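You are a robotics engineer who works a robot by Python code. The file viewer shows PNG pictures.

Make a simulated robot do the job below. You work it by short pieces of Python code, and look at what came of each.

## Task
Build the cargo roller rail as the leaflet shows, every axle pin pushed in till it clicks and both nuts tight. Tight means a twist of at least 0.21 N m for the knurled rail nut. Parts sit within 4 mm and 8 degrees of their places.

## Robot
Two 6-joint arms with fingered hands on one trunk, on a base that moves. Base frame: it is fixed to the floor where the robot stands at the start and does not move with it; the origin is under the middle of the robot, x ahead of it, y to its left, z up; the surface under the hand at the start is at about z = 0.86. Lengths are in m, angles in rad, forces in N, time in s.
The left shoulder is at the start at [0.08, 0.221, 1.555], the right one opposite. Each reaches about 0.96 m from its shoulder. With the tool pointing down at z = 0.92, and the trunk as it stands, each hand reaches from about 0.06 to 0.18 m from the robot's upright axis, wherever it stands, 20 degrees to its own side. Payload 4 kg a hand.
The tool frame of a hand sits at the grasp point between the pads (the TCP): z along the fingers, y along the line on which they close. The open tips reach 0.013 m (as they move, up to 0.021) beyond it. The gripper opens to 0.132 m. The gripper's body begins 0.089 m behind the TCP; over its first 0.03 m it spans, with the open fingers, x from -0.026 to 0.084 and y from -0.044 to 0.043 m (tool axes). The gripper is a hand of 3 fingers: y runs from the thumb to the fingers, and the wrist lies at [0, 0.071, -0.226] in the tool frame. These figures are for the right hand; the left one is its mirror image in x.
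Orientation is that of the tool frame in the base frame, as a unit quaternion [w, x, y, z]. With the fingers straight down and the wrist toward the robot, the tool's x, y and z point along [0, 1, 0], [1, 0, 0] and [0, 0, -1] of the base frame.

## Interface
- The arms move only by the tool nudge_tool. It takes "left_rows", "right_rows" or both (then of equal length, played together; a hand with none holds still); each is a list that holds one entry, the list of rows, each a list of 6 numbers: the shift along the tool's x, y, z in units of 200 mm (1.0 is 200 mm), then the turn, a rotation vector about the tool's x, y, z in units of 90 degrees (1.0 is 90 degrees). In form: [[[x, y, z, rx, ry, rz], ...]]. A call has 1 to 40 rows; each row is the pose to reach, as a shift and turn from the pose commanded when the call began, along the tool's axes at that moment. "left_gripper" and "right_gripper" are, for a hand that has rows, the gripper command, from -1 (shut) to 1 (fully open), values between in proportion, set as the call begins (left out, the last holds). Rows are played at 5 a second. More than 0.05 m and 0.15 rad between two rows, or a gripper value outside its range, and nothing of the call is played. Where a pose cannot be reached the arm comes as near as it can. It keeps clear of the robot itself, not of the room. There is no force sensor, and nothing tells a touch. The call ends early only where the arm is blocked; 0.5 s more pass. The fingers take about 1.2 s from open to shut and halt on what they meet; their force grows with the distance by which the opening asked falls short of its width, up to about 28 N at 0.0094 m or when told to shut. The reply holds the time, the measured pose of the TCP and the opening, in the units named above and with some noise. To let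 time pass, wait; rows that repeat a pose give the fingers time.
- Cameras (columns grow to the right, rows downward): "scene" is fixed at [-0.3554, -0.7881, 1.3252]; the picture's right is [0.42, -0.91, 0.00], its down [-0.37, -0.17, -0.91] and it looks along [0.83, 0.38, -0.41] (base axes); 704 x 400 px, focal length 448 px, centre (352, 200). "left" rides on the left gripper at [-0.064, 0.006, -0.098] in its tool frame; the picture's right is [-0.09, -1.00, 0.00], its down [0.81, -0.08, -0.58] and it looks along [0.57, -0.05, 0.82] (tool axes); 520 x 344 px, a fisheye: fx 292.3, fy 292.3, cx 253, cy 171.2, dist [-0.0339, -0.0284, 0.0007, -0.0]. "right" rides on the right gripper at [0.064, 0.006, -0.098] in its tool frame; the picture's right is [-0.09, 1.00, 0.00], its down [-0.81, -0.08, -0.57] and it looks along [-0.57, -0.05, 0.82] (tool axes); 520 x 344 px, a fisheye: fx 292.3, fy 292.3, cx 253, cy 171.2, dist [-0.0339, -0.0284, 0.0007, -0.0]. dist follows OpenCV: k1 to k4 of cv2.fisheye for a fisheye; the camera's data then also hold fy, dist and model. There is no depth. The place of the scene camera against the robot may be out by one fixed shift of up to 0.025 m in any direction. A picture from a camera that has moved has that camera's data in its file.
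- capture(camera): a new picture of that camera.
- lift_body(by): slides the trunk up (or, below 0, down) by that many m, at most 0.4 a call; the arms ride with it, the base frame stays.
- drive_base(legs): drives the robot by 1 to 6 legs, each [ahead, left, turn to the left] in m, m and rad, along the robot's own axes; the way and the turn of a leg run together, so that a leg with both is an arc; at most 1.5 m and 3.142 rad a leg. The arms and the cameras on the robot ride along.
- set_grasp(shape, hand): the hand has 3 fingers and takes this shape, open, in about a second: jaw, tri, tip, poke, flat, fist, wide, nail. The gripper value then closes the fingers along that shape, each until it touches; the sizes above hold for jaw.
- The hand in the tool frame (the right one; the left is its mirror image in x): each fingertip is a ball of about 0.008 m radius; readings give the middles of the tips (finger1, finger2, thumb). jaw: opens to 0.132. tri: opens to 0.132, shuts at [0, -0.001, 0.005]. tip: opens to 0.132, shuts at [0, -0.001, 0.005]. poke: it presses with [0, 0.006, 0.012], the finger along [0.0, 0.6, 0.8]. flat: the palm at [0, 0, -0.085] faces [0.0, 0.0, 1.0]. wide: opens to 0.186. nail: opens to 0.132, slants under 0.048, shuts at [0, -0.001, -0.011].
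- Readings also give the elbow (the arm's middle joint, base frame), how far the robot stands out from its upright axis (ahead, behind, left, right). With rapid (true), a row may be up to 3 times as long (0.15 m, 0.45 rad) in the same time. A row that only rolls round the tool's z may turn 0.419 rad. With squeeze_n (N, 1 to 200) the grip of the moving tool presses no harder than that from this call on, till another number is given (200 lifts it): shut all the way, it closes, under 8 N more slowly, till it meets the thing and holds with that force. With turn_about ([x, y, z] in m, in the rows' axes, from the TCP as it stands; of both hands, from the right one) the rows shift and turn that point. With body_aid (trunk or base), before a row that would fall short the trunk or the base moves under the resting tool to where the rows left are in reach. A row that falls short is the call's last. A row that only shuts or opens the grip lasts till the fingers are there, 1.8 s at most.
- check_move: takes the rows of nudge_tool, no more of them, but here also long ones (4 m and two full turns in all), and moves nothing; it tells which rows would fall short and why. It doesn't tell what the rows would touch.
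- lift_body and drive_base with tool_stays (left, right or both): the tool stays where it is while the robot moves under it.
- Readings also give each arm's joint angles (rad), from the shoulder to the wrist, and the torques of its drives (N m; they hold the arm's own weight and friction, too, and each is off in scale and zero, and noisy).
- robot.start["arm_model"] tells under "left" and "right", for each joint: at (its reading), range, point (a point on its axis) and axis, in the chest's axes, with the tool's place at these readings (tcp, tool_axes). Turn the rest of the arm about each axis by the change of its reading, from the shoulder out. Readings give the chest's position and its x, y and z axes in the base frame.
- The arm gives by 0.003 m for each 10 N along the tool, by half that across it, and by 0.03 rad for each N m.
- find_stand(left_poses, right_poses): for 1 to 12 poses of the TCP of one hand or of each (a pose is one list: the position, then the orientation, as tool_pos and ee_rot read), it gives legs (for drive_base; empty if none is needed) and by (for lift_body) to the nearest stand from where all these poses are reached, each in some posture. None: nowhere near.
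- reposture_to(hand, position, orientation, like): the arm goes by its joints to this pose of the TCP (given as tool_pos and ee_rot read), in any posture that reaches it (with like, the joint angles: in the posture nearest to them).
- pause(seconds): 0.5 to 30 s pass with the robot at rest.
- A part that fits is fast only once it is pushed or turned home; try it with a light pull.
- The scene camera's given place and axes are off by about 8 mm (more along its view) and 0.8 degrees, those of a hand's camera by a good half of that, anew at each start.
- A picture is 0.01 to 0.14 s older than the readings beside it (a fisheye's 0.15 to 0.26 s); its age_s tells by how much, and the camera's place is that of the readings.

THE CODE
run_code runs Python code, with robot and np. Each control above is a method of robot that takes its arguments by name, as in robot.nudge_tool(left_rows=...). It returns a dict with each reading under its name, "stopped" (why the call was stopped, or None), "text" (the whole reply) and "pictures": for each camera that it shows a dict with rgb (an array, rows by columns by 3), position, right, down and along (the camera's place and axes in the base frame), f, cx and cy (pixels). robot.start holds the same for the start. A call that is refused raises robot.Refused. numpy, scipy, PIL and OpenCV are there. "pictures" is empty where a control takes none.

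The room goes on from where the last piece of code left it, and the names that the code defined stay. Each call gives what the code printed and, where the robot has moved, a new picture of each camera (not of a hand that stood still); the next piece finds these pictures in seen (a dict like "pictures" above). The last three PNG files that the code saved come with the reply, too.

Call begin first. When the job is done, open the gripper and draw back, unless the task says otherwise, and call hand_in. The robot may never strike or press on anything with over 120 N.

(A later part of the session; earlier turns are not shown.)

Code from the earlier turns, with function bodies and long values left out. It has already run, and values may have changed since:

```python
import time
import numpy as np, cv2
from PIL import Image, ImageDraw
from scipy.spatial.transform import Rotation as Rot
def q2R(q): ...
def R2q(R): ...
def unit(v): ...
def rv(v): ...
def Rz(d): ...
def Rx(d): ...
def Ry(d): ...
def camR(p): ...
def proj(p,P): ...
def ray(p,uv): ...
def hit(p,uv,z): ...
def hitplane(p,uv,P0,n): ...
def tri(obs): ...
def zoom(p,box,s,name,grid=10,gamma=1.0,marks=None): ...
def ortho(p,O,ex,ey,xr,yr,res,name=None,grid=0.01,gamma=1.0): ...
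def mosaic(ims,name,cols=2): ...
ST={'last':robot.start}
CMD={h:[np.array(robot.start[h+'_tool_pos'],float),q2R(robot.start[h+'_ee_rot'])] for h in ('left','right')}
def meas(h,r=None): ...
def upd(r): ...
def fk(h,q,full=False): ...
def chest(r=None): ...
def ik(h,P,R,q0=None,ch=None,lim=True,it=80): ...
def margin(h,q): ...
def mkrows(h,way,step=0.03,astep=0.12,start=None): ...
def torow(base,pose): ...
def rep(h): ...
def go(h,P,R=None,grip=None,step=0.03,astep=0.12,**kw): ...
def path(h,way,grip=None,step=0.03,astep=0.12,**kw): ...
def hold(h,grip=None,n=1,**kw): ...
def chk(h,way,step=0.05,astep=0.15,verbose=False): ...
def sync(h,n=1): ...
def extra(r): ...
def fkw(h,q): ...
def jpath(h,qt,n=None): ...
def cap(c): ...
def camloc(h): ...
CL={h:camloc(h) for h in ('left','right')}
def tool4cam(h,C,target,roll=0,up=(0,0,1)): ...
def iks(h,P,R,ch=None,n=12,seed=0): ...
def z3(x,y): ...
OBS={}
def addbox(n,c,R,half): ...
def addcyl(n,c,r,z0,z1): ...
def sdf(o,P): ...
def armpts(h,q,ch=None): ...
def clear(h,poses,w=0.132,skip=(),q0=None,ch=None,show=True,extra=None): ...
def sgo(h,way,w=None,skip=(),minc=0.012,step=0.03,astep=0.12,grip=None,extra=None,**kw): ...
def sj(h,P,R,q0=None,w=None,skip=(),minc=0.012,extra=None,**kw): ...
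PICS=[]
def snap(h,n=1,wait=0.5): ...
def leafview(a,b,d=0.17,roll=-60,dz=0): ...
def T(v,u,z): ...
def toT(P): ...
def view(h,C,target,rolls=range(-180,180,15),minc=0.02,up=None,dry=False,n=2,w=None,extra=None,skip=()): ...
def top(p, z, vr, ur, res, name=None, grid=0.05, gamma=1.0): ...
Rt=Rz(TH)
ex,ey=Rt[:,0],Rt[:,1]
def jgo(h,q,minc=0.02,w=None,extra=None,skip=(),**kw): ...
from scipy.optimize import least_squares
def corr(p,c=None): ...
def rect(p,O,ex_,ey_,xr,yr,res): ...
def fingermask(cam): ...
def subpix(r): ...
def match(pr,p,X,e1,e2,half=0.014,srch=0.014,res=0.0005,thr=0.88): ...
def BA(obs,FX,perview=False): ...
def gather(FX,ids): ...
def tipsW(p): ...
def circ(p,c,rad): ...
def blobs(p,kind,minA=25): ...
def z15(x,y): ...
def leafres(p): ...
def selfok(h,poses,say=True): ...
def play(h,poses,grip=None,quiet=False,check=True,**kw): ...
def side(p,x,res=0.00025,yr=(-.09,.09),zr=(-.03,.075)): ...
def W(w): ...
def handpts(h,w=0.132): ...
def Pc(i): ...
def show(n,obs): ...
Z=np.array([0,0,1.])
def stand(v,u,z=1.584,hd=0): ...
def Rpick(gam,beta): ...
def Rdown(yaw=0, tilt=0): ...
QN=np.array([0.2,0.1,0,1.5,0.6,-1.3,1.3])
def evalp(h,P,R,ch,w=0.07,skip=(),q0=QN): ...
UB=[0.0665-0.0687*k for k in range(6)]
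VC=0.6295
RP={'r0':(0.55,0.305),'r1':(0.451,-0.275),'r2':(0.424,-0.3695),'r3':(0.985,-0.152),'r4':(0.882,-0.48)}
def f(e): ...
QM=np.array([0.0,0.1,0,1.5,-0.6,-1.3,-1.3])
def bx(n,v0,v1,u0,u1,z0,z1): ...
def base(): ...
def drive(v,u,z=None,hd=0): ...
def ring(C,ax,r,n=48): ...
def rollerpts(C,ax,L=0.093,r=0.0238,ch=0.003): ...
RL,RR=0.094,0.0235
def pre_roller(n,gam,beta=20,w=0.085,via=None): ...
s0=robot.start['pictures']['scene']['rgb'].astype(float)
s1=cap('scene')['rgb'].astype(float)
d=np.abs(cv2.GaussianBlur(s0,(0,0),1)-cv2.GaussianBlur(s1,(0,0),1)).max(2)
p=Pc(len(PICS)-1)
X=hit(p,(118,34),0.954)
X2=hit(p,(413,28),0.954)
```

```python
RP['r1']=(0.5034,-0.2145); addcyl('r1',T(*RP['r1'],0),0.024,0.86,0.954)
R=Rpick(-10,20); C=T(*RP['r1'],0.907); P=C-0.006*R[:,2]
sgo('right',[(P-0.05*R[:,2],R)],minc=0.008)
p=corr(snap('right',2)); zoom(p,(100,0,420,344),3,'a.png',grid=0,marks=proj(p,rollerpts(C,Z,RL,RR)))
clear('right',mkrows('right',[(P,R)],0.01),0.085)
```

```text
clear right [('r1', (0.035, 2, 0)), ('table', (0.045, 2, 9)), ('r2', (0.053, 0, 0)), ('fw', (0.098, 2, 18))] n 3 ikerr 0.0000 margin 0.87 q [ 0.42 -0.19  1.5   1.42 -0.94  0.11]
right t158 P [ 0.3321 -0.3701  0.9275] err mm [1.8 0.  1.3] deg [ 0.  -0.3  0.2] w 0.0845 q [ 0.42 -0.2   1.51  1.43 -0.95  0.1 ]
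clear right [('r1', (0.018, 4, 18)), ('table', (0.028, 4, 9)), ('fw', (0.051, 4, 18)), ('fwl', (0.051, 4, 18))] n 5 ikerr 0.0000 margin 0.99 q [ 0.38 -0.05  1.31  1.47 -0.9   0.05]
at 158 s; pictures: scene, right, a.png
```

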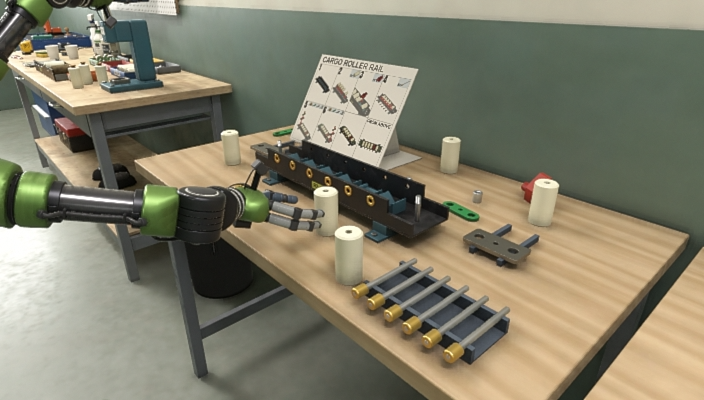

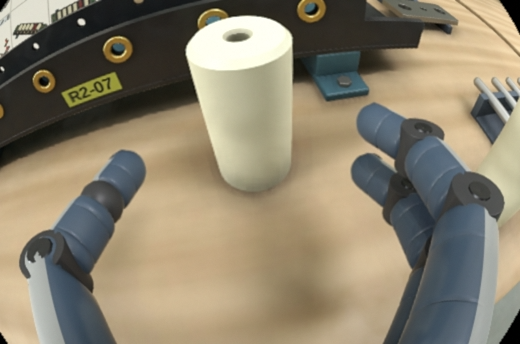

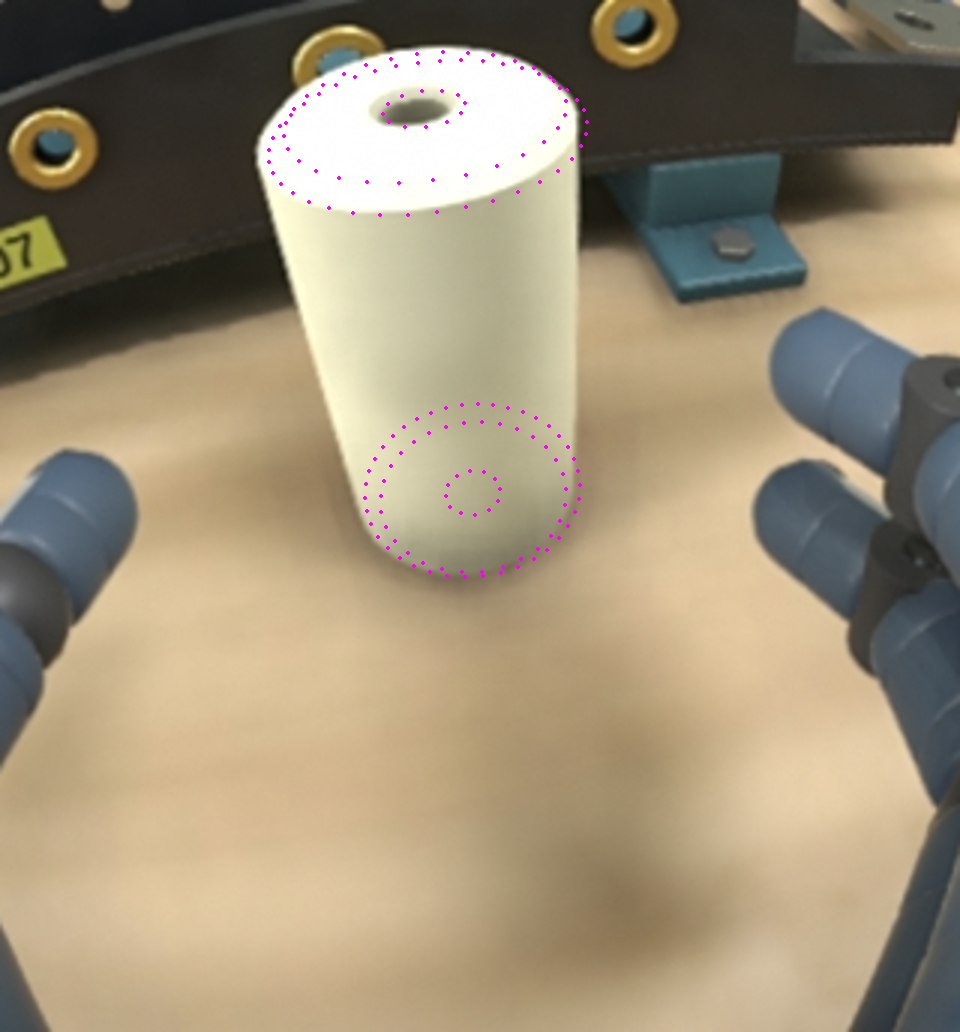

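```python
lib11=r'''
from scipy.ndimage import map_coordinates
def perp(a):
    a=unit(a); e=unit(np.cross(a,[.31,.52,.8] if abs(np.dot(a,[.31,.52,.8]))<.9 else [1,0,0])); return e,np.cross(a,e)
def ring(C,ax,r,n=48):
    a,b=perp(ax); return np.array([C+r*(a*np.cos(t)+b*np.sin(t)) for t in np.linspace(0,2*np.pi,n,endpoint=False)])
def c_circle(C,ax,r,n=40):
    P=ring(C,ax,r,n); return P,np.cross(unit(ax),(P-C)/r)
def c_line(A,B,n=12):
    return np.array([A+(B-A)*k for k in np.linspace(.04,.96,n)]),np.tile(unit(B-A),(n,1))
def c_sil(A,B,r,O,n=14):
    a=unit(B-A); d=(O-A)-a*np.dot(O-A,a); D=np.linalg.norm(d); d/=D; e=np.cross(a,d); c=min(r/D,1); s=np.sqrt(1-c*c)
    return [c_line(A+r*(c*d+k*s*e),B+r*(c*d+k*s*e),n) for k in(-1,1)]
def c_cyl(A,B,r,O,ends=(1,1),n=14,nc=40):
    """contours of a solid cylinder; returns list of (P,T,vis)"""
    out=[(P,Tt,np.ones(len(P),bool)) for P,Tt in c_sil(A,B,r,O,n)]; a=unit(B-A)
    for E,s,use in ((A,-1,ends[0]),(B,1,ends[1])):
        if not use: continue
        P,Tt=c_circle(E,a,r,nc); front=np.einsum('ij,ij->i',P-E,O-P)>0; face=np.dot(O-E,a*s)>0
        out.append((P,Tt,(~front if use==2 else np.ones(nc,bool)) if face else front))
    return out
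def V(c): return (c[0],c[1],np.ones(len(c[0]),bool))
def occl(p,P,pad=0.0015):
    if 'r' not in p: return np.zeros(len(P),bool)
    O=p['position']; d=P-O; L=np.linalg.norm(d,axis=1); d=d/L[:,None]; m=np.zeros(len(P),bool)
    for h in ('left','right'):
        Pt,R=meas(h,p['r']); tips=np.array(p['r'][h+'_fingertips']); w=max(0,tips[0,1]-tips[2,1]-0.0165)
        H=handpts(h,w); F=H[:27].reshape(3,9,4); F=np.concatenate([F,(F[:,1:]+F[:,:-1])/2],1).reshape(-1,4)
        H=F if h==p['cam'] else np.r_[F,H[27:]]
        S=H[:,:3]@R.T+Pt-O; t=d@S.T; dist=np.sqrt(np.maximum((S**2).sum(1)[None]-t**2,0))
        m|=((dist<H[:,3][None]+pad)&(t>0)&(t<L[:,None]+0.004)).any(1)
    return m
def efit(pics,model,x0,scale,prior=None,rng=(8,5,3,2,2),ming=3.0,verbose=True):
    """model(x,p)->list of (P,T,vis)"""
    x=np.array(x0,float); scale=np.array(scale,float); x00=x.copy()
    ims=[cv2.GaussianBlur(p['rgb'].astype(np.float32),(0,0),0.7) for p in pics]
    cat=lambda m,k: np.concatenate([c[k] for c in m])
    for R_ in rng:
        data=[]
        for p,im in zip(pics,ims):
            m=model(x,p); P,Tt,vis=cat(m,0),cat(m,1),cat(m,2)
            uv=proj(p,P); t=proj(p,P+Tt*1e-4)-uv; t/=np.linalg.norm(t,axis=1)[:,None]+1e-12; nn=np.c_[-t[:,1],t[:,0]]
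            ok=vis&~occl(p,P)&(uv[:,0]>6)&(uv[:,1]>4)&(uv[:,0]<im.shape[1]-7)&(uv[:,1]<im.shape[0]-5)&(((P-p['position'])@p['along'])>0.01)
            s=np.arange(-R_-1,R_+1.01,0.25); Q=uv[:,None]+s[None,:,None]*nn[:,None]
            pr=np.stack([map_coordinates(im[...,c],[Q[...,1],Q[...,0]],order=1,mode='nearest') for c in range(3)],-1)
            g=np.linalg.norm(pr[:,4:]-pr[:,:-4],axis=2)/np.sqrt(3); ss=s[2:-2]
            gw=np.sqrt(g)*np.exp(-.5*(ss/(R_*1.2))**2)[None]
            pk=np.zeros_like(g,bool); pk[:,1:-1]=(g[:,1:-1]>=g[:,2:])&(g[:,1:-1]>=g[:,:-2]); gw=gw*pk
            j=gw.argmax(1); I=np.arange(len(j)); ok&=(gw[I,j]>0)&(g[I,j]>ming); j=np.clip(j,1,len(ss)-2)
            a,b,c=g[I,j-1],g[I,j],g[I,j+1]; off=ss[j]+0.25*np.clip((a-c)/(2*(a-2*b+c)-1e-9),-1,1)
            data.append((ok,(uv+off[:,None]*nn)[ok],nn[ok]))
        def res(y):
            xx=x+y*scale; out=[]
            for p,(ok,q,nn) in zip(pics,data):
                if ok.any(): out.append(((proj(p,cat(model(xx,p),0)[ok])-q)*nn).sum(1))
            if prior is not None: out.append((xx-x00)/np.array(prior))
            return np.concatenate(out)
        s=least_squares(res,np.zeros(len(x)),loss='cauchy',f_scale=max(0.4,R_/4),diff_step=None,max_nfev=30); x=x+s.x*scale
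    r=s.fun[:sum(d[0].sum() for d in data)]
    if verbose: print('efit n',len(r),'inl %.2f'%np.mean(np.abs(r)<0.8),'mad %.2f'%np.median(np.abs(r)))
    return x
def overlay(p,m,s=3,name=None,pad=25,gamma=1.0,box=None):
    P=np.concatenate([c[0][c[2]] for c in m]); uv=proj(p,P[~occl(p,P)])
    if box is None:
        u=uv[(uv[:,0]>0)&(uv[:,1]>0)&(uv[:,0]<p['rgb'].shape[1])&(uv[:,1]<p['rgb'].shape[0])]; box=(u[:,0].min()-pad,u[:,1].min()-pad,u[:,0].max()+pad,u[:,1].max()+pad)
    return zoom(p,box,s,name,grid=0,gamma=gamma,marks=uv)
def m_roller(C,a,O):
    h=RL/2-0.003; m=c_cyl(C-a*h,C+a*h,RR,O)
    for s in (-1,1):
        P,Tt=c_circle(C+a*s*RL/2,a,RR-0.003,40); m.append((P,Tt,np.full(40,np.dot(O-C-a*s*RL/2,a*s)>0)))
    return m
def fit_upright(p,n):
    x=efit([p],lambda x,p:m_roller(T(x[0],x[1],0.907),Z,p['position']),RP[n],[.001,.001]); RP[n]=tuple(x); addcyl(n,T(*x,0),0.024,0.86,0.954); print(n,x); return x
def fit_roller(pics,C,a,**kw):
    e1,e2=perp(a); g=lambda x:(x[:3],unit(a+x[3]*e1+x[4]*e2))
    x=efit(pics,lambda x,p:m_roller(*g(x),p['position']),np.r_[C,0,0],[.001]*3+[.02]*2,**kw); return g(x)
def settle(h,P,R,n=2,tol=0.0006,**kw):
    """bring the measured pose to P,R"""
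    for k in range(n):
        Pm,Rm=meas(h); d=P-Pm
        if np.linalg.norm(d)<tol: break
        play(h,[(CMD[h][0]+np.clip(d,-.004,.004),CMD[h][1])],quiet=True,check=False,**kw)
    print('settled',np.round(1000*(meas(h)[0]-P),1))
'''
open('lib11.py','w').write(lib11); exec(lib11)
fit_upright(p,'r1')
C=T(*RP['r1'],0.907); P=C-0.006*R[:,2]
go('right',P,R,step=0.015); settle('right',P,R)
p=corr(snap('right',2)); fit_upright(p,'r1'); print('in tool',meas('right')[1].T@(T(*RP['r1'],.907)-meas('right')[0]))
overlay(p,m_roller(T(*RP['r1'],.907),Z,p['position']),3,'a.png',pad=60)
```

```text
efit n 91 inl 0.63 mad 0.45
r1 [ 0.5045 -0.213 ]
right t160 P [ 0.37   -0.3957  0.9095] err mm [-1.  -0.3  0.4] deg [ 0.  -0.3  0.2] w 0.0845 q [ 0.38 -0.06  1.32  1.48 -0.91  0.04]
settled [ 0.6 -0.5  1.3]
efit n 95 inl 0.58 mad 0.62
r1 [ 0.5033 -0.2136]
in tool [-0.0019  0.0008  0.0049]
at 162 s; pictures: scene, right, a.png
```

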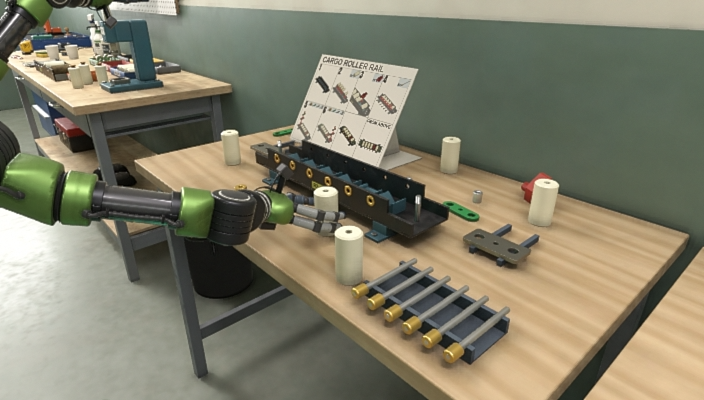

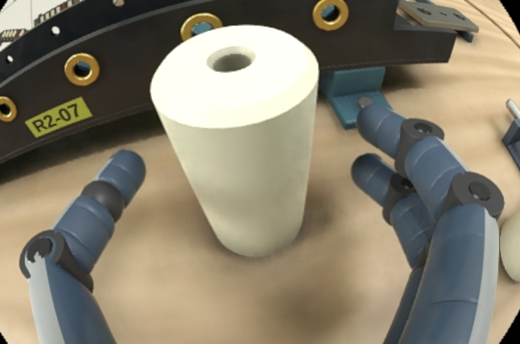

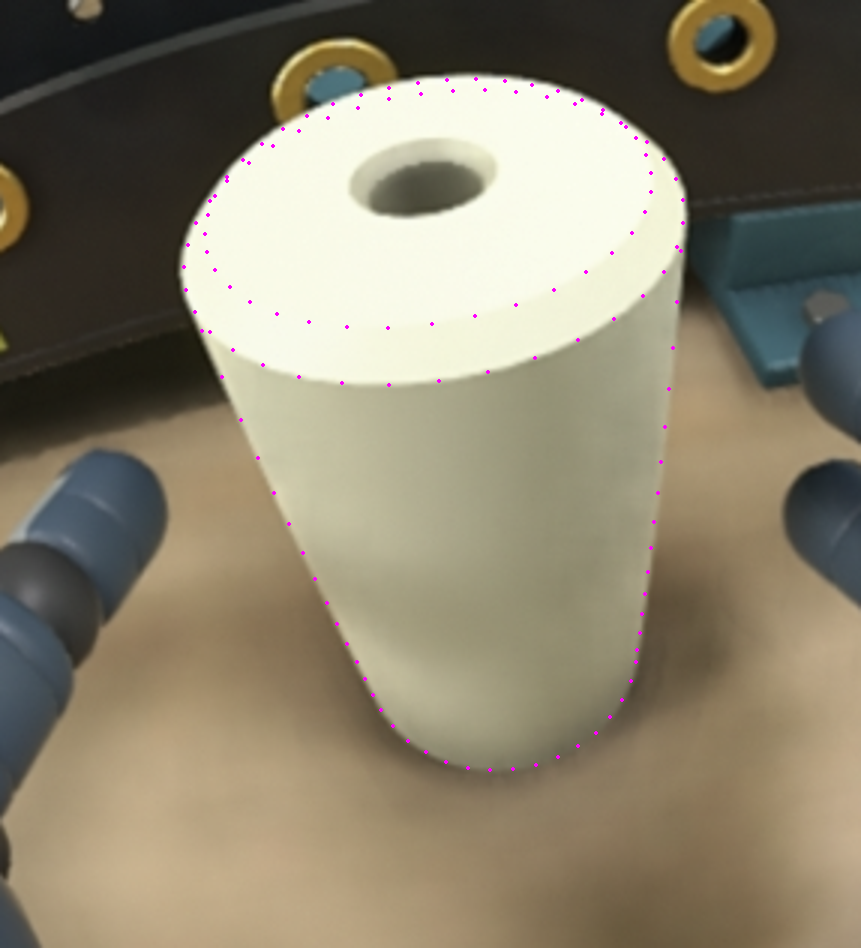

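```python
def tips(h='right'): return ST['last'][h+'_fingertips'],ST['last'][h+'_grip_width']
def inhand_roller(Ct,at,name='a.png'):
    p=corr(snap('right',2)); Pm,Rm=meas('right')
    C,a=fit_roller([p],Pm+Rm@Ct,Rm@at); Ct,at=Rm.T@(C-Pm),Rm.T@a
    print('in tool',Ct,at,'beta %.1f'%np.degrees(np.arctan2(-at[2],at[0])),'world',toT(C),toT(a),tips())
    if name: overlay(p,m_roller(C,a,p['position']),3,name,pad=60)
    return Ct,at
hold('right',W(0.056),quiet=True)
hold('right',-1,squeeze_n=18); print(tips())
Pm,Rm=meas('right'); Ct,at=Rm.T@(T(*RP['r1'],.907)-Pm),Rm.T@Z
Ct,at=inhand_roller(Ct,at,None)
go('right',CMD['right'][0]+[0,0,.04],step=0.01)
Ct,at=inhand_roller(Ct,at)
```

```text
right t164 P [ 0.3716 -0.3956  0.9104] err mm [ 1.1 -0.3  1.5] deg [ 0.  -0.3  0.2] w 0.0414 q [ 0.38 -0.06  1.32  1.48 -0.91  0.04]
([[0.0123, 0.029, 0.0051], [-0.0113, 0.0288, 0.0054], [0.0001, -0.0291, 0.0036]], 0.0414)
efit n 98 inl 0.92 mad 0.17
in tool [-0.0015  0.0013  0.0035] [ 0.9393 -0.0004 -0.343 ] beta 20.1 world [ 0.5021 -0.2139  0.9077] [-0.0052 -0.0016  1.    ] ([[0.0123, 0.029, 0.0051], [-0.0113, 0.0288, 0.0054], [0.0001, -0.0291, 0.0036]], 0.0414)
right t166 P [ 0.3721 -0.3948  0.9495] err mm [1.6 0.5 0.6] deg [ 0.  -0.3  0.2] w 0.0414 q [ 0.38 -0.1   1.49  1.38 -0.92  0.2 ]
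efit n 88 inl 0.93 mad 0.16
in tool [-0.0004  0.0021  0.0037] [ 0.9391  0.0039 -0.3436] beta 20.1 world [ 0.5027 -0.2137  0.9479] [-0.0066 -0.0057  1.    ] ([[0.0123, 0.029, 0.0051], [-0.0113, 0.0288, 0.0054], [0.0001, -0.0291, 0.0036]], 0.0414)
at 166 s; pictures: scene, right, a.png
```

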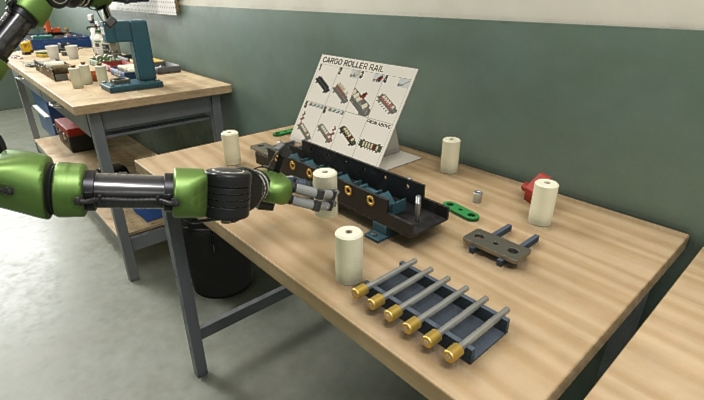

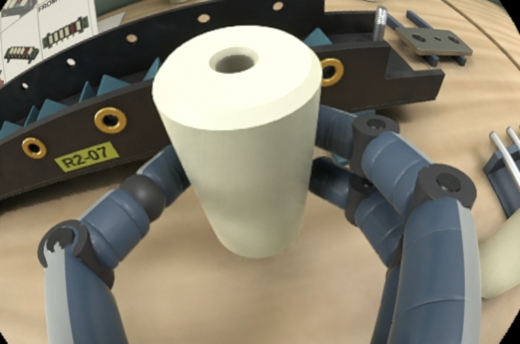

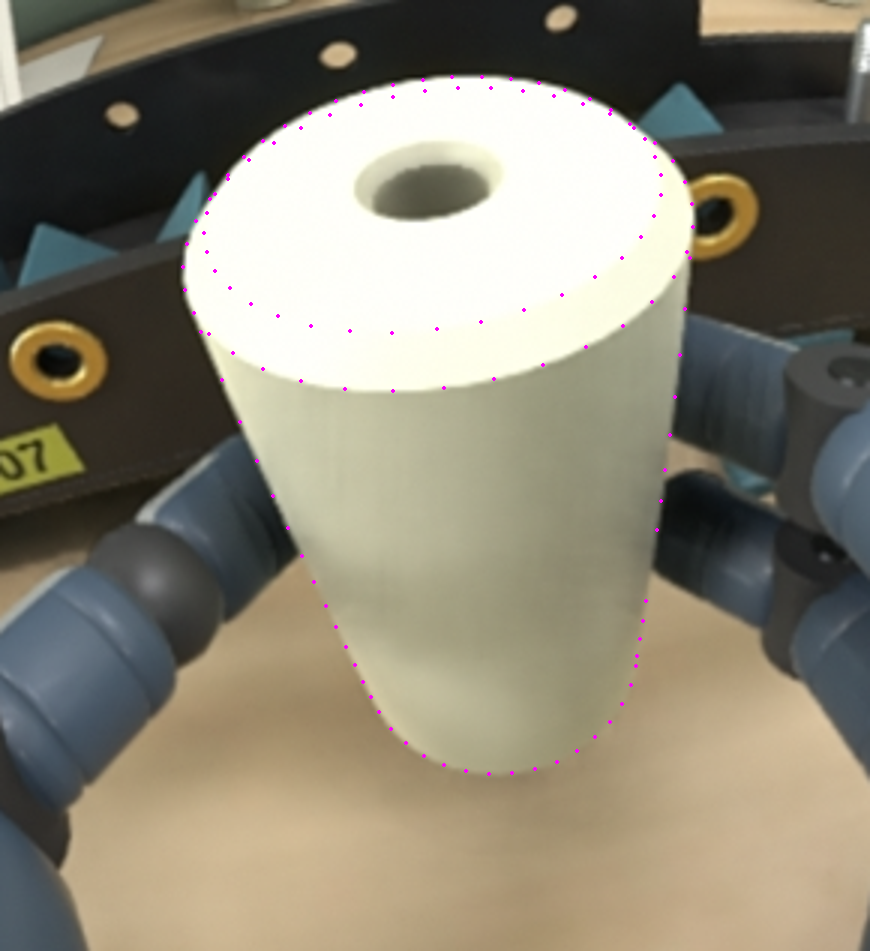

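```python
lib12=r'''
def ptool(p):
    r=p['raw'] if p.get('corr') else p; h=r['cam']; R=camR(r)@CL[h][1].T
    return np.array(r['position'])-R@CL[h][0],R
def rextra(Ct,at): return np.array([list(Ct+at*s)+[RR+.001] for s in np.linspace(-.028,.028,5)])
def place_pose(Ct,at,Cw,aw,Rg):
    # smallest turn of Rg that brings the held axis on aw
    a=Rg@at; ax=np.cross(a,aw); R=rv(unit(ax)*np.arctan2(np.linalg.norm(ax),np.dot(a,aw)))@Rg if np.linalg.norm(ax)>1e-9 else Rg
    return Cw-R@Ct,R
def inhand_roller(Ct,at,name='a.png'):
    p=corr(snap('right',2)); Pm,Rm=ptool(p)
    C,a=fit_roller([p],Pm+Rm@Ct,Rm@at); Ct,at=Rm.T@(C-Pm),Rm.T@a
    print('pic',p['id'],'in tool',Ct,at,'beta %.1f'%np.degrees(np.arctan2(-at[2],at[0])),'world',toT(C),toT(a),tips()[1])
    if name: overlay(p,m_roller(C,a,p['position']),3,name,pad=60)
    return Ct,at
'''
open('lib12.py','w').write(lib12); exec(lib12)
for h in ('left','right'):
    L_=[]
    for p in PICS:
        if p['cam']==h and 'r' in p:
            Pm,Rm=meas(h,p['r']); L_.append(np.r_[Rm.T@(p['position']-Pm),Rot.from_matrix(CL[h][1].T@Rm.T@camR(p)).as_rotvec()])
    L_=np.array(L_); print(h,len(L_),L_.mean(0),L_.std(0),CL[h][0])
    if h=='right': CL[h]=(np.median(L_[:,:3],0),CL[h][1]@rv(np.median(L_[:,3:],0)))
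Ct,at=inhand_roller(Ct,at,None)
del OBS['r1']
sgo('right',[(CMD['right'][0]+[0,0,.12],None)],extra=rextra(Ct,at))
P,R=place_pose(Ct,at,T(VC,UB[5],1.02),-ex,Rdown(180,-20))
sj('right',P,R,q0=QM,extra=rextra(Ct,at),minc=0.025)
Ct,at=inhand_roller(Ct,at)
```

```text
left 2 [-0.0636  0.0072 -0.0975  0.0017 -0.0039 -0.002 ] [0.     0.0002 0.0003 0.0012 0.0011 0.0008] [-0.0625  0.0072 -0.098 ]
right 34 [ 0.0638  0.0065 -0.0974  0.0002  0.0022  0.0009] [0.0008 0.0009 0.0011 0.0012 0.0015 0.0011] [ 0.0623  0.0071 -0.099 ]
efit n 89 inl 0.93 mad 0.17
pic 38 in tool [-0.001   0.0006  0.0038] [ 0.9393  0.0024 -0.3431] beta 20.1 world [ 0.5027 -0.2137  0.9478] [-0.0063 -0.0055  1.    ] 0.0414
clear right [('fw', (0.045, 0, 35)), ('fwl', (0.05, 0, 35)), ('floor', (0.062, 0, 35)), ('table', (0.064, 0, 35))] n 4 ikerr 0.0000 margin 0.70 q [ 0.38 -0.12  1.86  1.14 -1.03  0.61]
right t168 P [ 0.3722 -0.3951  1.07  ] err mm [1.7 0.2 1.1] deg [ 0.  -0.2  0.2] w 0.0414 q [ 0.38 -0.13  1.88  1.15 -1.03  0.61]
clear right [('fw', (0.038, 16, 24)), ('bw', (0.04, 24, 35)), ('V4-1', (0.052, 22, 39)), ('V51', (0.053, 23, 39))] n 29 ikerr 0.0000 margin 0.67 q [ 0.14  0.61  1.12 -0.66 -1.33 -1.57]
right t176 P [ 0.4628 -0.5069  1.026 ] err mm [0.9 0.2 2.8] deg [-0.2 -0.4  0.1] w 0.0414 q [ 0.14  0.59  1.18 -0.66 -1.35 -1.58]
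efit n 104 inl 0.92 mad 0.17
pic 39 in tool [-0.0009  0.      0.004 ] [ 0.9411 -0.003  -0.3382] beta 19.8 world [ 0.6306 -0.2796  1.022 ] [-0.9999 -0.0074 -0.0112] 0.0414
at 177 s; pictures: scene, right, a.png
```

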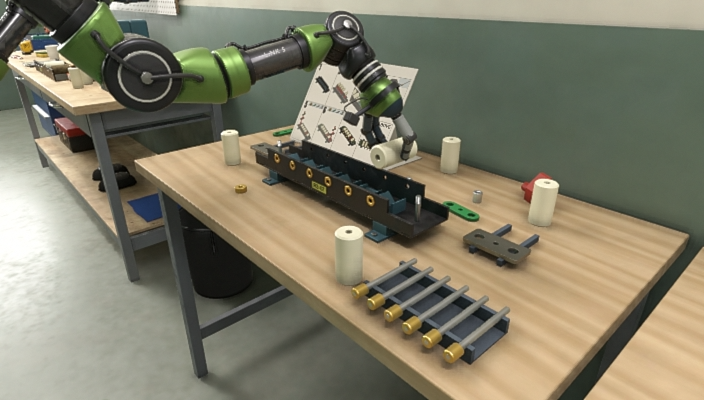

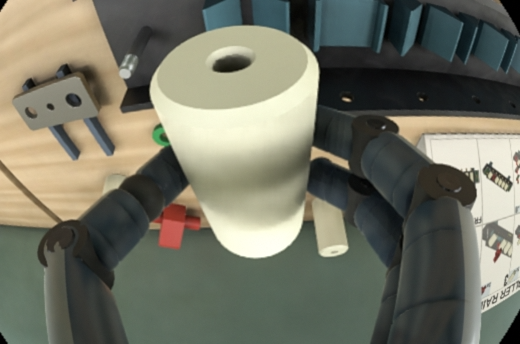

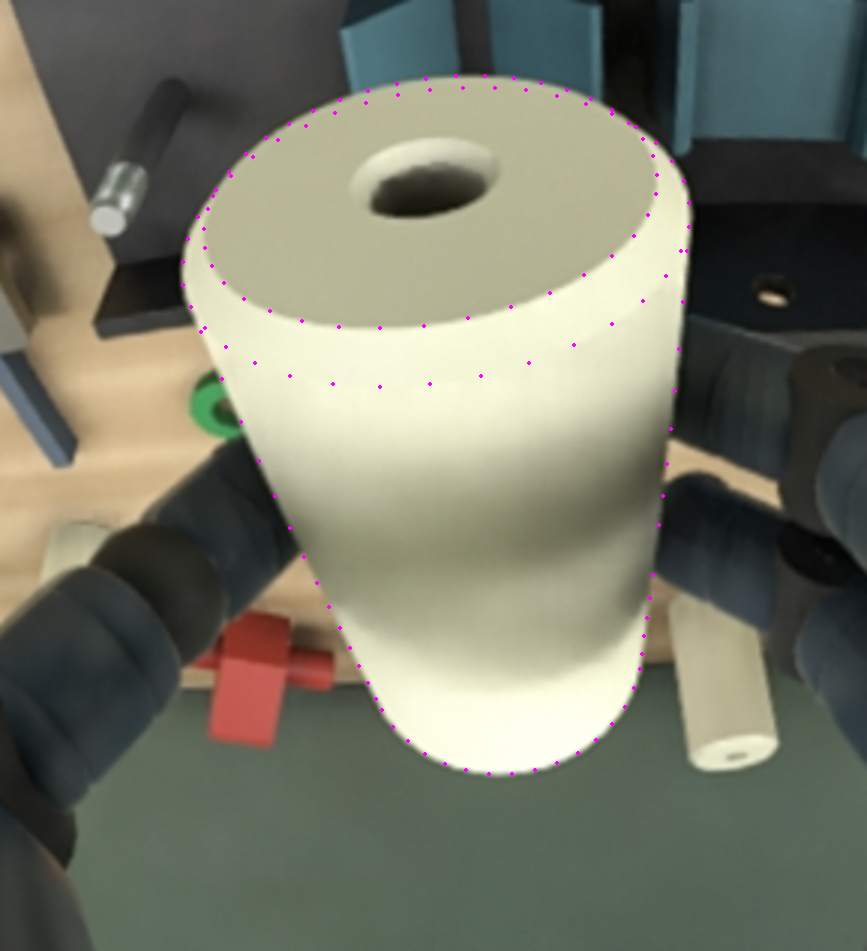

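```python
lib13=r'''
RG=dict(pitch=0.0687,wo=0.058,wt=0.006,top=0.016,Lh=0.216,Lt=0.281,low=-0.0105,floor=-0.035,vb=0.020,vu=0.0245,vz=-0.0095,stud=0.245,sh=0.020,br=0.0108,bp=0.001,l0=0.025,l1=-0.025,lz0=-0.034,lz1=-0.016,bot=-0.040)
RAIL=np.array([0.6295,-0.105,0.931,0.0])   # v,u,z of the axle line's middle, yaw (rad) against the table frame
def rframe(x=None):
    x=RAIL if x is None else x; return T(*x[:3]),Rt@rv([0,0,x[3]])
def RW(p,x=None):
    O,R=rframe(x); return np.array(p,float)@R.T+O
def WR(P,x=None):
    O,R=rframe(x); return (np.array(P,float)-O)@R
def bay(k,g=None): return (2.5-k)*(g or RG)['pitch']
def raybox(P,O,lo,hi):
    d=O-P; d=np.where(np.abs(d)<1e-9,1e-9,d); t1=(np.array(lo)-P)/d; t2=(np.array(hi)-P)/d
    a=np.minimum(t1,t2).max(1); b=np.maximum(t1,t2).min(1); return (b>np.maximum(a,0))&(a<1)
def raycyl(P,O,A,B,r):
    d=O-P; L=np.linalg.norm(d,axis=1)[:,None]; d=d/L; a=unit(B-A); h=np.linalg.norm(B-A); m=np.zeros(len(P),bool)
    for s in np.arange(0.002,0.25,0.003):
        Q=P+d*np.minimum(s,L)-A; t=Q@a; m|=(t>0)&(t<h)&((Q**2).sum(1)-t*t<r*r)
    return m
OCC={}   # name -> (A,B,r) cylinders in the base frame
_vis={}
def m_rail(x,p,g=None,occ=(),key=None):
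    g=g or RG; O0,R=rframe(x); O=(p['position']-O0)@R; A=lambda *a:np.array(a,float); m=[]
    wo,wi=g['wo'],g['wo']-g['wt']
    for k in range(6):
        if O[0]<-wo-.01: m.append(c_circle(A(-wo-g['bp'],bay(k,g),0),[1,0,0],g['br'],20))
        if k!=4:
            for s in (-1,1):
                u=bay(k,g)+s*g['vu']
                for sv in (-1,1): m.append(c_line(A(sv*g['vb'],u,g['vz']),A(sv*g['vb'],u-s*.014,g['vz']-.014),3))
                if (O[1]-u)*s+(O[2]-g['vz'])*-1<0 and (O[1]-u)*s<0: m.append(c_line(A(-g['vb'],u+s*.0015,g['vz']),A(g['vb'],u+s*.0015,g['vz']),5))
    for s in (-1,1):
        for v in (wo,wi):
            m.append(c_line(A(s*v,-g['Lh'],g['top']),A(s*v,g['Lh'],g['top']),36))
            for e in (-1,1): m.append(c_line(A(s*v,e*g['Lh'],g['low']),A(s*v,e*g['Lt'],g['low']),6))
        for e in (-1,1):
            m.append(c_line(A(s*wo,e*g['Lh'],g['top']),A(s*wi,e*g['Lh'],g['top']),2))
            v=s*wi if s>0 else s*wo
            m.append(c_line(A(v,e*g['Lh'],g['top']),A(v,e*g['Lh'],g['low']+.008),4)); m.append(c_line(A(v,e*g['Lt'],g['floor']),A(v,e*g['Lt'],g['low']),4))
        m.append(c_line(A(-wi,s*g['Lt'],g['floor']),A(wi,s*g['Lt'],g['floor']),10))
        m+=c_sil(A(0,s*g['stud'],g['floor']+.01),A(0,s*g['stud'],g['sh']-.003),0.0047,O,6)
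    if O[0]<-wo-.01:
        c=[A(-wo-.0003,g['l0'],g['lz0']),A(-wo-.0003,g['l0'],g['lz1']),A(-wo-.0003,g['l1'],g['lz1']),A(-wo-.0003,g['l1'],g['lz0'])]
        for i in range(4): m.append(c_line(c[i],c[(i+1)%4],3 if i%2==0 else 6))
    P=np.concatenate([c[0] for c in m]); Tt=np.concatenate([c[1] for c in m]); Pw=P@R.T+O0
    key=(p.get('id'),len(P),len(occ),len(OCC))
    if key not in _vis:
        e=0.0007; hid=np.zeros(len(P),bool)
        for s in (-1,1):
            lo,hi=sorted((s*wo,s*wi)); hid|=raybox(P,O,[lo+e,-g['Lh']+e,g['bot']],[hi-e,g['Lh']-e,g['top']-e])|raybox(P,O,[lo+e,-g['Lt']+e,g['bot']],[hi-e,g['Lt']-e,g['low']-e])
        for k in range(6):
            for s in (-1,1):
                lo,hi=sorted((bay(k,g)+s*.022,bay(k,g)+s*.025)); hid|=raybox(P,O,[-g['vb']+.002,lo,g['floor']],[g['vb']-.002,hi,g['vz']-.003])
        for a,b,r in list(OCC.values())+list(occ): hid|=raycyl(Pw,p['position'],a,b,r+.0015)
        _vis[key]=~hid
    return [(Pw,Tt@R.T,_vis[key])]
def shifted(p,d):
    q=dict(p); q['position']=p['position']+d; return q
def fit_rail(p,occ=(),show=None,s=3):
    """rail pose as this picture sees it"""
    _vis.clear()
    x=efit([p],lambda x,p:m_rail(x,p,occ=occ),RAIL,[.001,.001,.001,.003],prior=[.003,.003,.003,.003],rng=(5,3,2,1.5))
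    print('rail seen - model (mm,mm,mm,mrad)',np.round(1000*(x-RAIL),1))
    if show: overlay(p,m_rail(x,p,occ=occ),s,show,gamma=.7)
    return x
'''
open('lib13.py','w').write(lib13); exec(lib13)
ids=[15,16,17,18,22,30,31,32,34,35]
keys=['pitch','wo','wt','top','Lh','Lt','low','floor','vb','vu','vz','stud','br','l0','l1','lz0','lz1']
PP=[Pc(i) for i in ids]
for p,i in zip(PP,ids): p['k']=ids.index(i)
occs={34:[(T(.5034,-.2137,.86),T(.5034,-.2137,.954),RR)]}; occs[35]=occs[34]
def mod(x,p):
    g=dict(RG); g.update(zip(keys,x[4:4+len(keys)])); d=x[4+len(keys)+3*p['k']:][:3]
    return m_rail(x[:4]+np.r_[d,0],p,g,occs.get(p['id'],()))
x0=np.r_[RAIL,[RG[k] for k in keys],np.zeros(3*len(ids))]
t0=time.time()
x=efit(PP,mod,x0,[.001]*len(x0),prior=[.01]*4+[.003]*len(keys)+[.001]*(3*len(ids)),rng=(4,3,2,1.5))
print(time.time()-t0,x[:4],{k:round(v,4) for k,v in zip(keys,x[4:])}); print(x[4+len(keys):].reshape(-1,3)*1000)
mosaic([overlay(p,mod(x,p),1.9,gamma=.7,box=(0,0,520,300)) for p in (PP[0],PP[1],PP[3],PP[4])],'a.png',2)
```

```text
Traceback (most recent call last):
  File "code44", line 78, in <module>
    x=efit(PP,mod,x0,[.001]*len(x0),prior=[.01]*4+[.003]*len(keys)+[.001]*(3*len(ids)),rng=(4,3,2,1.5))
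IndexError: boolean index did not match indexed array along axis 0; size of axis is 499 but size of corresponding boolean axis is 504
at 177 s; pictures: none, as the robot has not moved
```

```python
lib13=lib13.replace("if (O[1]-u)*s+(O[2]-g['vz'])*-1<0 and (O[1]-u)*s<0:","if (On[1]-bay(k)-s*.0245)*s<0:").replace("if O[0]<-wo-.01","if On[0]<-.068").replace("wo,wi=g['wo'],g['wo']-g['wt']","wo,wi=g['wo'],g['wo']-g['wt']; On=WR(p['position'])")
open('lib13.py','w').write(lib13); exec(lib13)
t0=time.time()
x=efit(PP,mod,x0,[.001]*len(x0),prior=[.01]*4+[.003]*len(keys)+[.001]*(3*len(ids)),rng=(4,3,2,1.5))
print(time.time()-t0,x[:4],{k:round(float(v),4) for k,v in zip(keys,x[4:])}); print(x[4+len(keys):].reshape(-1,3)*1000)
mosaic([overlay(p,mod(x,p),1.9,gamma=.7,box=(0,0,520,300)) for p in (PP[0],PP[1],PP[3],PP[4])],'a.png',2)
```

```text
efit n 1635 inl 0.94 mad 0.20
90.0320336818695 [ 0.6297 -0.1044  0.9325 -0.0047] {'pitch': 0.068, 'wo': 0.0581, 'wt': 0.0071, 'top': 0.0155, 'Lh': 0.2147, 'Lt': 0.2798, 'low': -0.0125, 'floor': -0.0374, 'vb': 0.0199, 'vu': 0.0245, 'vz': -0.0098, 'stud': 0.2451, 'br': 0.0107, 'l0': 0.0252, 'l1': -0.0251, 'lz0': -0.0336, 'lz1': -0.0171}
[[ 0.1843  0.1855 -0.2136]
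 [ 0.4914  0.205  -0.1511]
 [-0.9336 -0.818  -0.2395]
 [-0.204   0.9214  0.5117]
 [ 0.5197 -0.2591 -1.065 ]
 [-1.1174 -0.1275 -0.0471]
 [-0.9072  0.0357  0.4295]
 [ 0.1042 -0.6276 -2.0112]
 [ 0.1018  0.2898  0.5456]
 [-0.8767 -0.0443  0.1959]]
at 177 s; pictures: a.png
```

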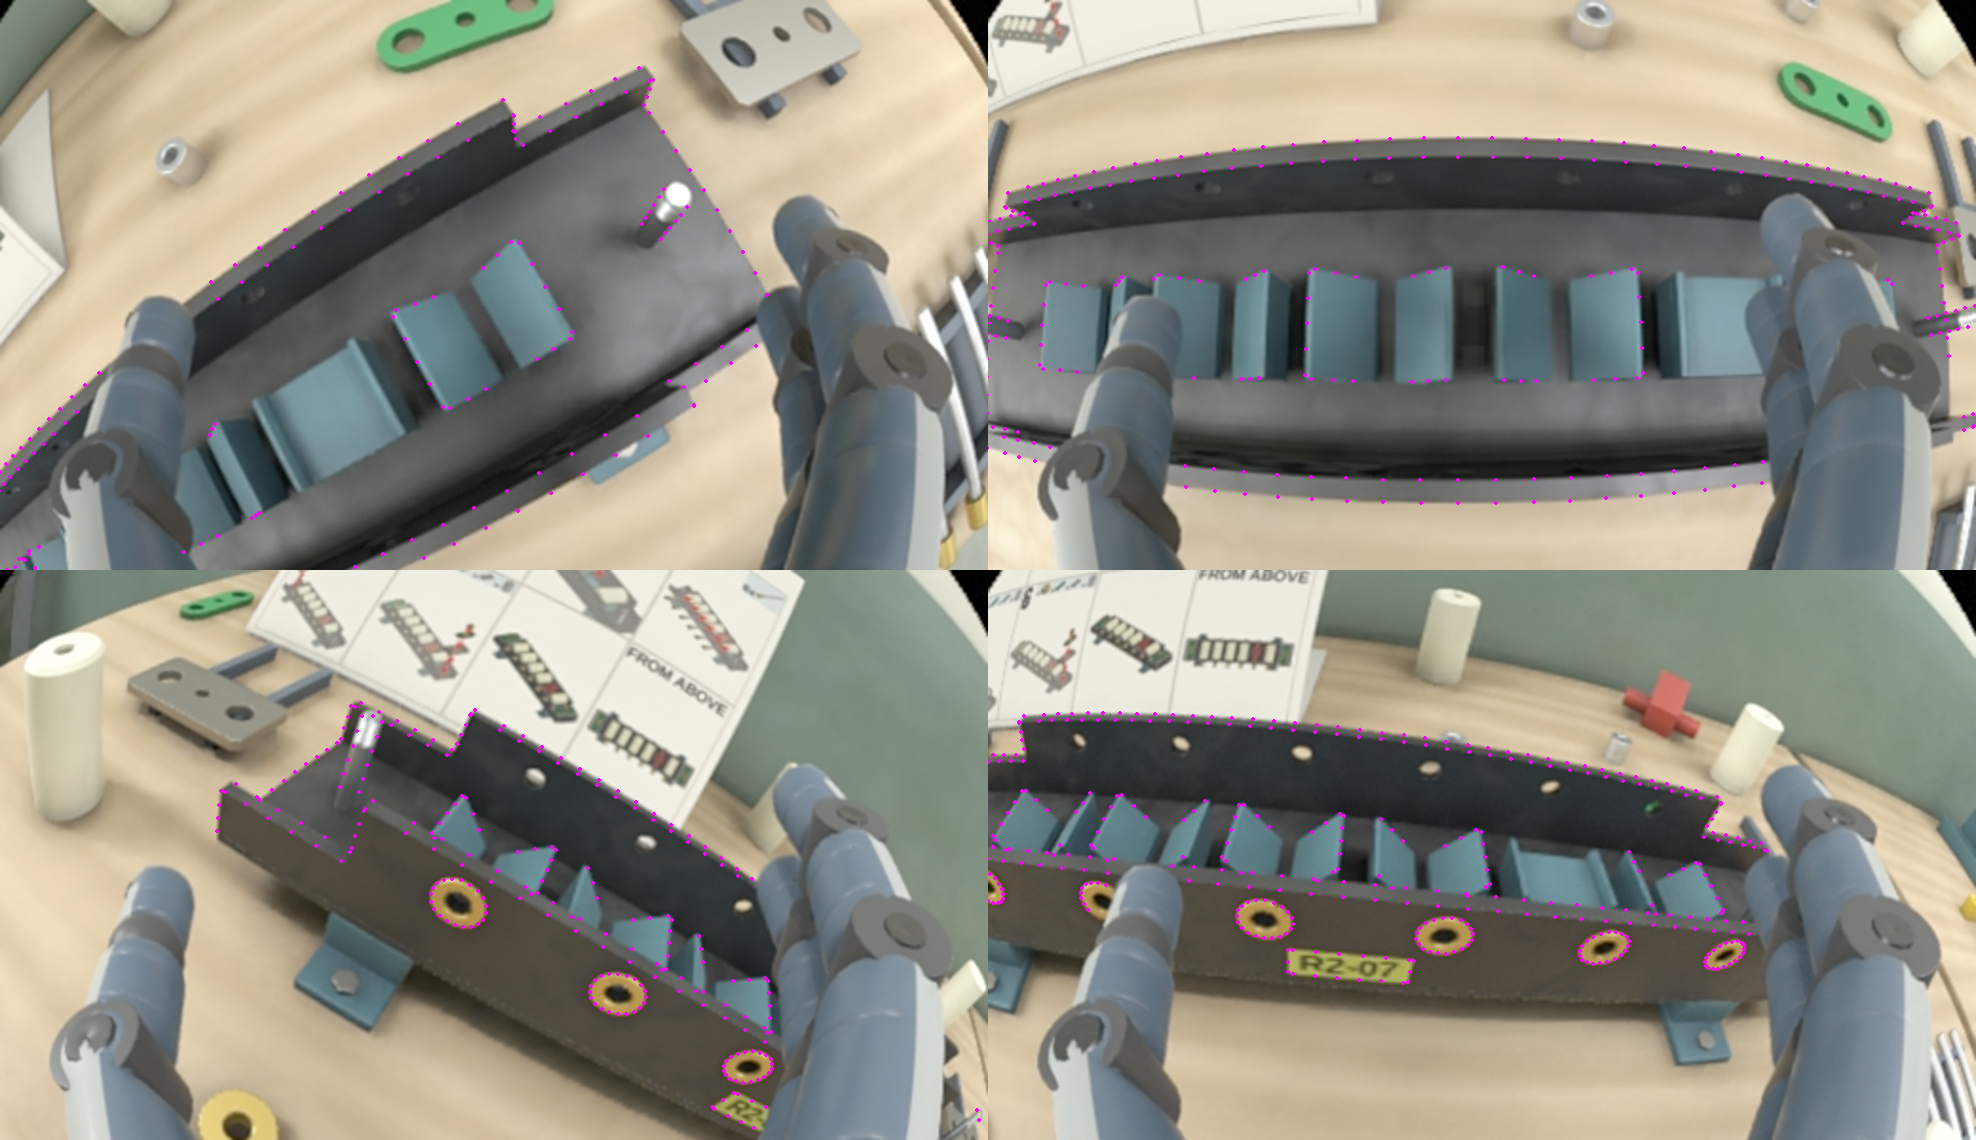

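```python
RAIL[:]=x[:4]; RG.update({k:float(v) for k,v in zip(keys,x[4:])})
lib14=r'''
def railobs():
    O,R=rframe(); g=RG; wo,wi=g['wo'],g['wo']-g['wt']
    def rb(n,v0,v1,u0,u1,z0,z1): addbox(n,RW([(v0+v1)/2,(u0+u1)/2,(z0+z1)/2]),R,[abs(v1-v0)/2,abs(u1-u0)/2,abs(z1-z0)/2])
    rb('fw',-wo,-wi,-g['Lh'],g['Lh'],-.04,g['top']); rb('bw',wo,wi,-g['Lh'],g['Lh'],-.04,g['top'])
    rb('fwl',-wo,-wi,-g['Lt'],g['Lt'],-.04,g['low']); rb('bwl',wo,wi,-g['Lt'],g['Lt'],-.04,g['low'])
    rb('floor',-wo,wo,-g['Lt'],g['Lt'],-.072,g['floor'])
    for k in range(6):
        for s in (-1,1): rb('V%d%d'%(k,s),-.02,.02,bay(k)+s*.022,bay(k)+s*.0265,g['floor'],g['vz']-(.006 if k==4 else 0))
    addcyl('studL',RW([0,g['stud'],0]),.005,.89,.952); addcyl('studR',RW([0,-g['stud'],0]),.005,.89,.952)
_sdf0=sdf
def sdf(o,P):
    if o[0]=='h':
        a=unit(o[2]-o[1]); h=np.linalg.norm(o[2]-o[1])/2; Q=P-(o[1]+o[2])/2; t=Q@a
        d=np.stack([np.sqrt(np.maximum((Q**2).sum(1)-t*t,0))-o[3],np.abs(t)-h],1)
        return np.linalg.norm(np.maximum(d,0),axis=1)+np.minimum(d.max(1),0)
    return _sdf0(o,P)
def seated(k):
    A,B=RW([-RL/2,bay(k),0]),RW([RL/2,bay(k),0]); OCC['R%d'%k]=(A,B,RR); OBS['R%d'%k]=('h',A,B,RR)
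def roller_vs_rail(Ct,at,name='a.png'):
    p=corr(snap('right',2)); Pm,Rm=ptool(p)
    C,a=fit_roller([p],Pm+Rm@Ct,Rm@at,verbose=False); Ct,at=Rm.T@(C-Pm),Rm.T@a
    occ=[(C-a*RL/2,C+a*RL/2,RR)]; x=fit_rail(p,occ)
    c=WR(C,x); ar=rframe(x)[1].T@a
    print('pic',p['id'],'in tool',Ct,at,'| in rail mm',np.round(1000*c,1),'axis',ar)
    if name: overlay(p,m_roller(C,a,p['position'])+m_rail(x,p,occ=occ),2.5,name,gamma=.7,box=(0,0,520,344))
    return Ct,at,c,ar
def align_cmd(h,Ct,c,ar,ctar,atar):
    """commanded pose that moves the held point (tool coords Ct), now at c in the rail frame, to ctar and its axis to atar"""
    Rr=rframe()[1]; a=Rr@ar; aw=Rr@np.array(atar,float); ax=np.cross(a,aw); dR=rv(ax)
    P0,R0_=CMD[h]; R=dR@R0_; return P0+R0_@Ct+Rr@(np.array(ctar)-c)-R@Ct,R
'''
open('lib14.py','w').write(lib14); exec(lib14); railobs()
P,R=place_pose(Ct,at,RW([0,bay(5),0.043]),-rframe()[1][:,0],CMD['right'][1])
sgo('right',[(P,R)],step=0.015,minc=0.005)
Ct,at,c,ar=roller_vs_rail(Ct,at)
```

```text
clear right [('fw', (0.037, 2, 0)), ('studR', (0.038, 2, 19)), ('V51', (0.04, 2, 0)), ('bw', (0.042, 2, 9))] n 3 ikerr 0.0000 margin 0.70 q [ 0.14  0.61  1.   -0.69 -1.25 -1.48]
right t178 P [ 0.4651 -0.5054  0.9801] err mm [ 2.5 -1.4  1.2] deg [-0.4 -0.4  0.2] w 0.0414 q [ 0.13  0.59  1.05 -0.68 -1.26 -1.49]
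efit n 99 inl 0.88 mad 0.26
rail seen - model (mm,mm,mm,mrad) [-0.5 -0.8 -0.7  1.2]
pic 40 in tool [-0.0009  0.      0.0039] [ 0.941  -0.0032 -0.3383] | in rail mm [   2.8 -170.1   46.4] axis [-1.     -0.0028 -0.0077]
at 178 s; pictures: scene, right, a.png
```

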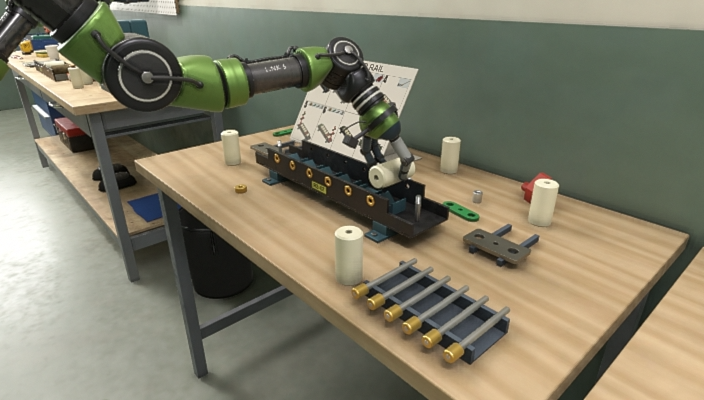

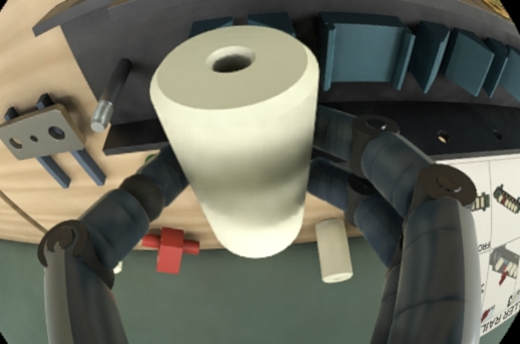

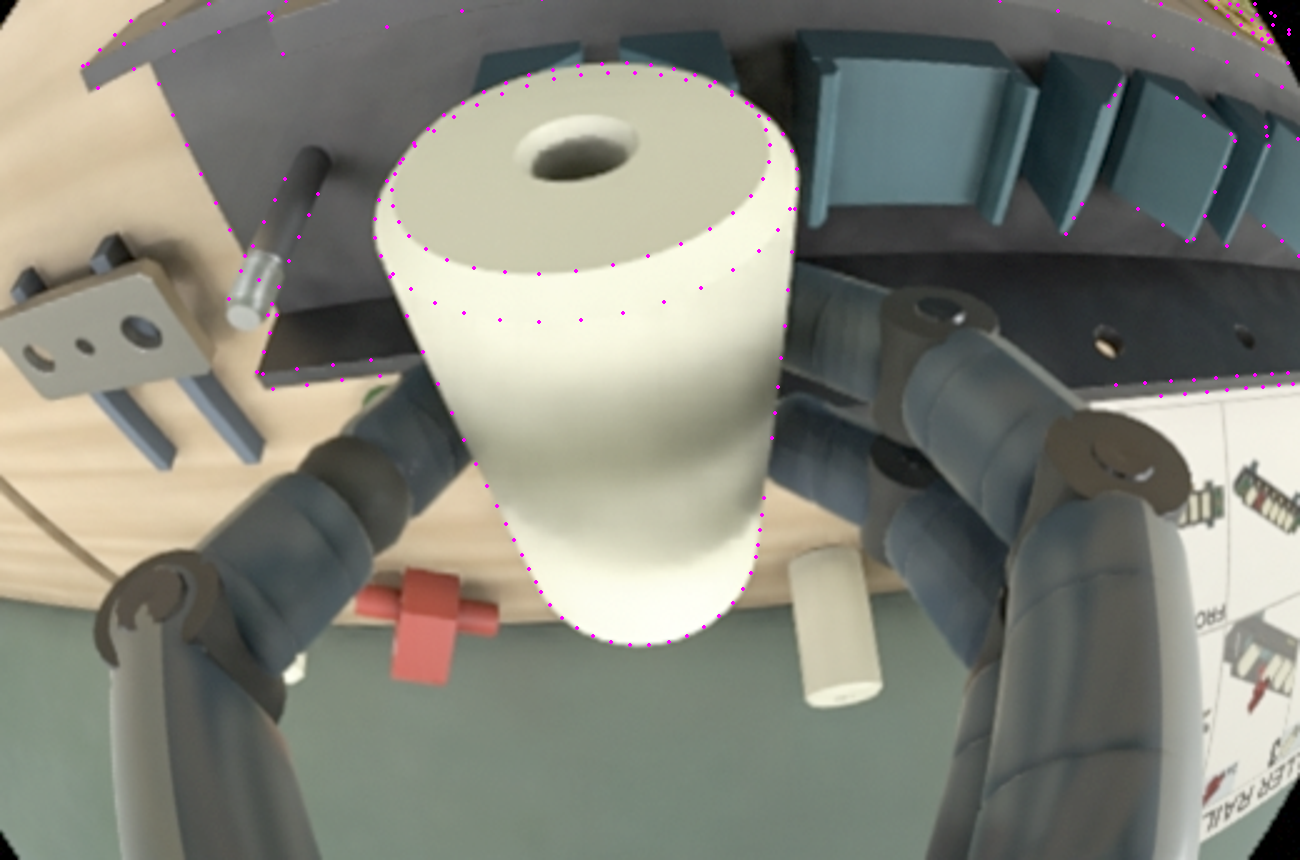

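```python
P,R=align_cmd('right',Ct,c,ar,[-0.0005,bay(5),0.042],[-1,0,0])
path('right',[(P,R),(P-[0,0,0.03],R)],step=0.01)
Ct,at,c,ar=roller_vs_rail(Ct,at)
P,R=align_cmd('right',Ct,c,ar,[-0.0005,bay(5),0.004],[-1,0,0])
clear('right',[(P,R)],0.047); clear('right',[(P,R)],0.056)
```

```text
right t180 P [ 0.4602 -0.5042  0.9463] err mm [ 0.5 -1.6  1.8] deg [-0.2 -0.1 -0.1] w 0.0414 q [ 0.13  0.6   0.93 -0.71 -1.19 -1.42]
efit n 124 inl 0.86 mad 0.41
rail seen - model (mm,mm,mm,mrad) [-0.7 -0.1 -0.2  1.6]
pic 41 in tool [-0.0009  0.      0.0039] [ 0.941  -0.0027 -0.3384] | in rail mm [  -1.9 -170.2   11. ] axis [-1.      0.006   0.0073]
clear right [('V51', (0.0, 0, 0)), ('V5-1', (0.003, 0, 18)), ('V4-1', (0.008, 0, 0)), ('studR', (0.018, 0, 22))] n 1 ikerr 0.0000 margin 0.82 q [ 0.14  0.62  0.86 -0.72 -1.15 -1.39]
clear right [('V51', (0.003, 0, 0)), ('V4-1', (0.005, 0, 0)), ('V5-1', (0.005, 0, 18)), ('studR', (0.015, 0, 21))] n 1 ikerr 0.0000 margin 0.82 q [ 0.14  0.62  0.86 -0.72 -1.15 -1.39]
at 180 s; pictures: scene, right, a.png
```

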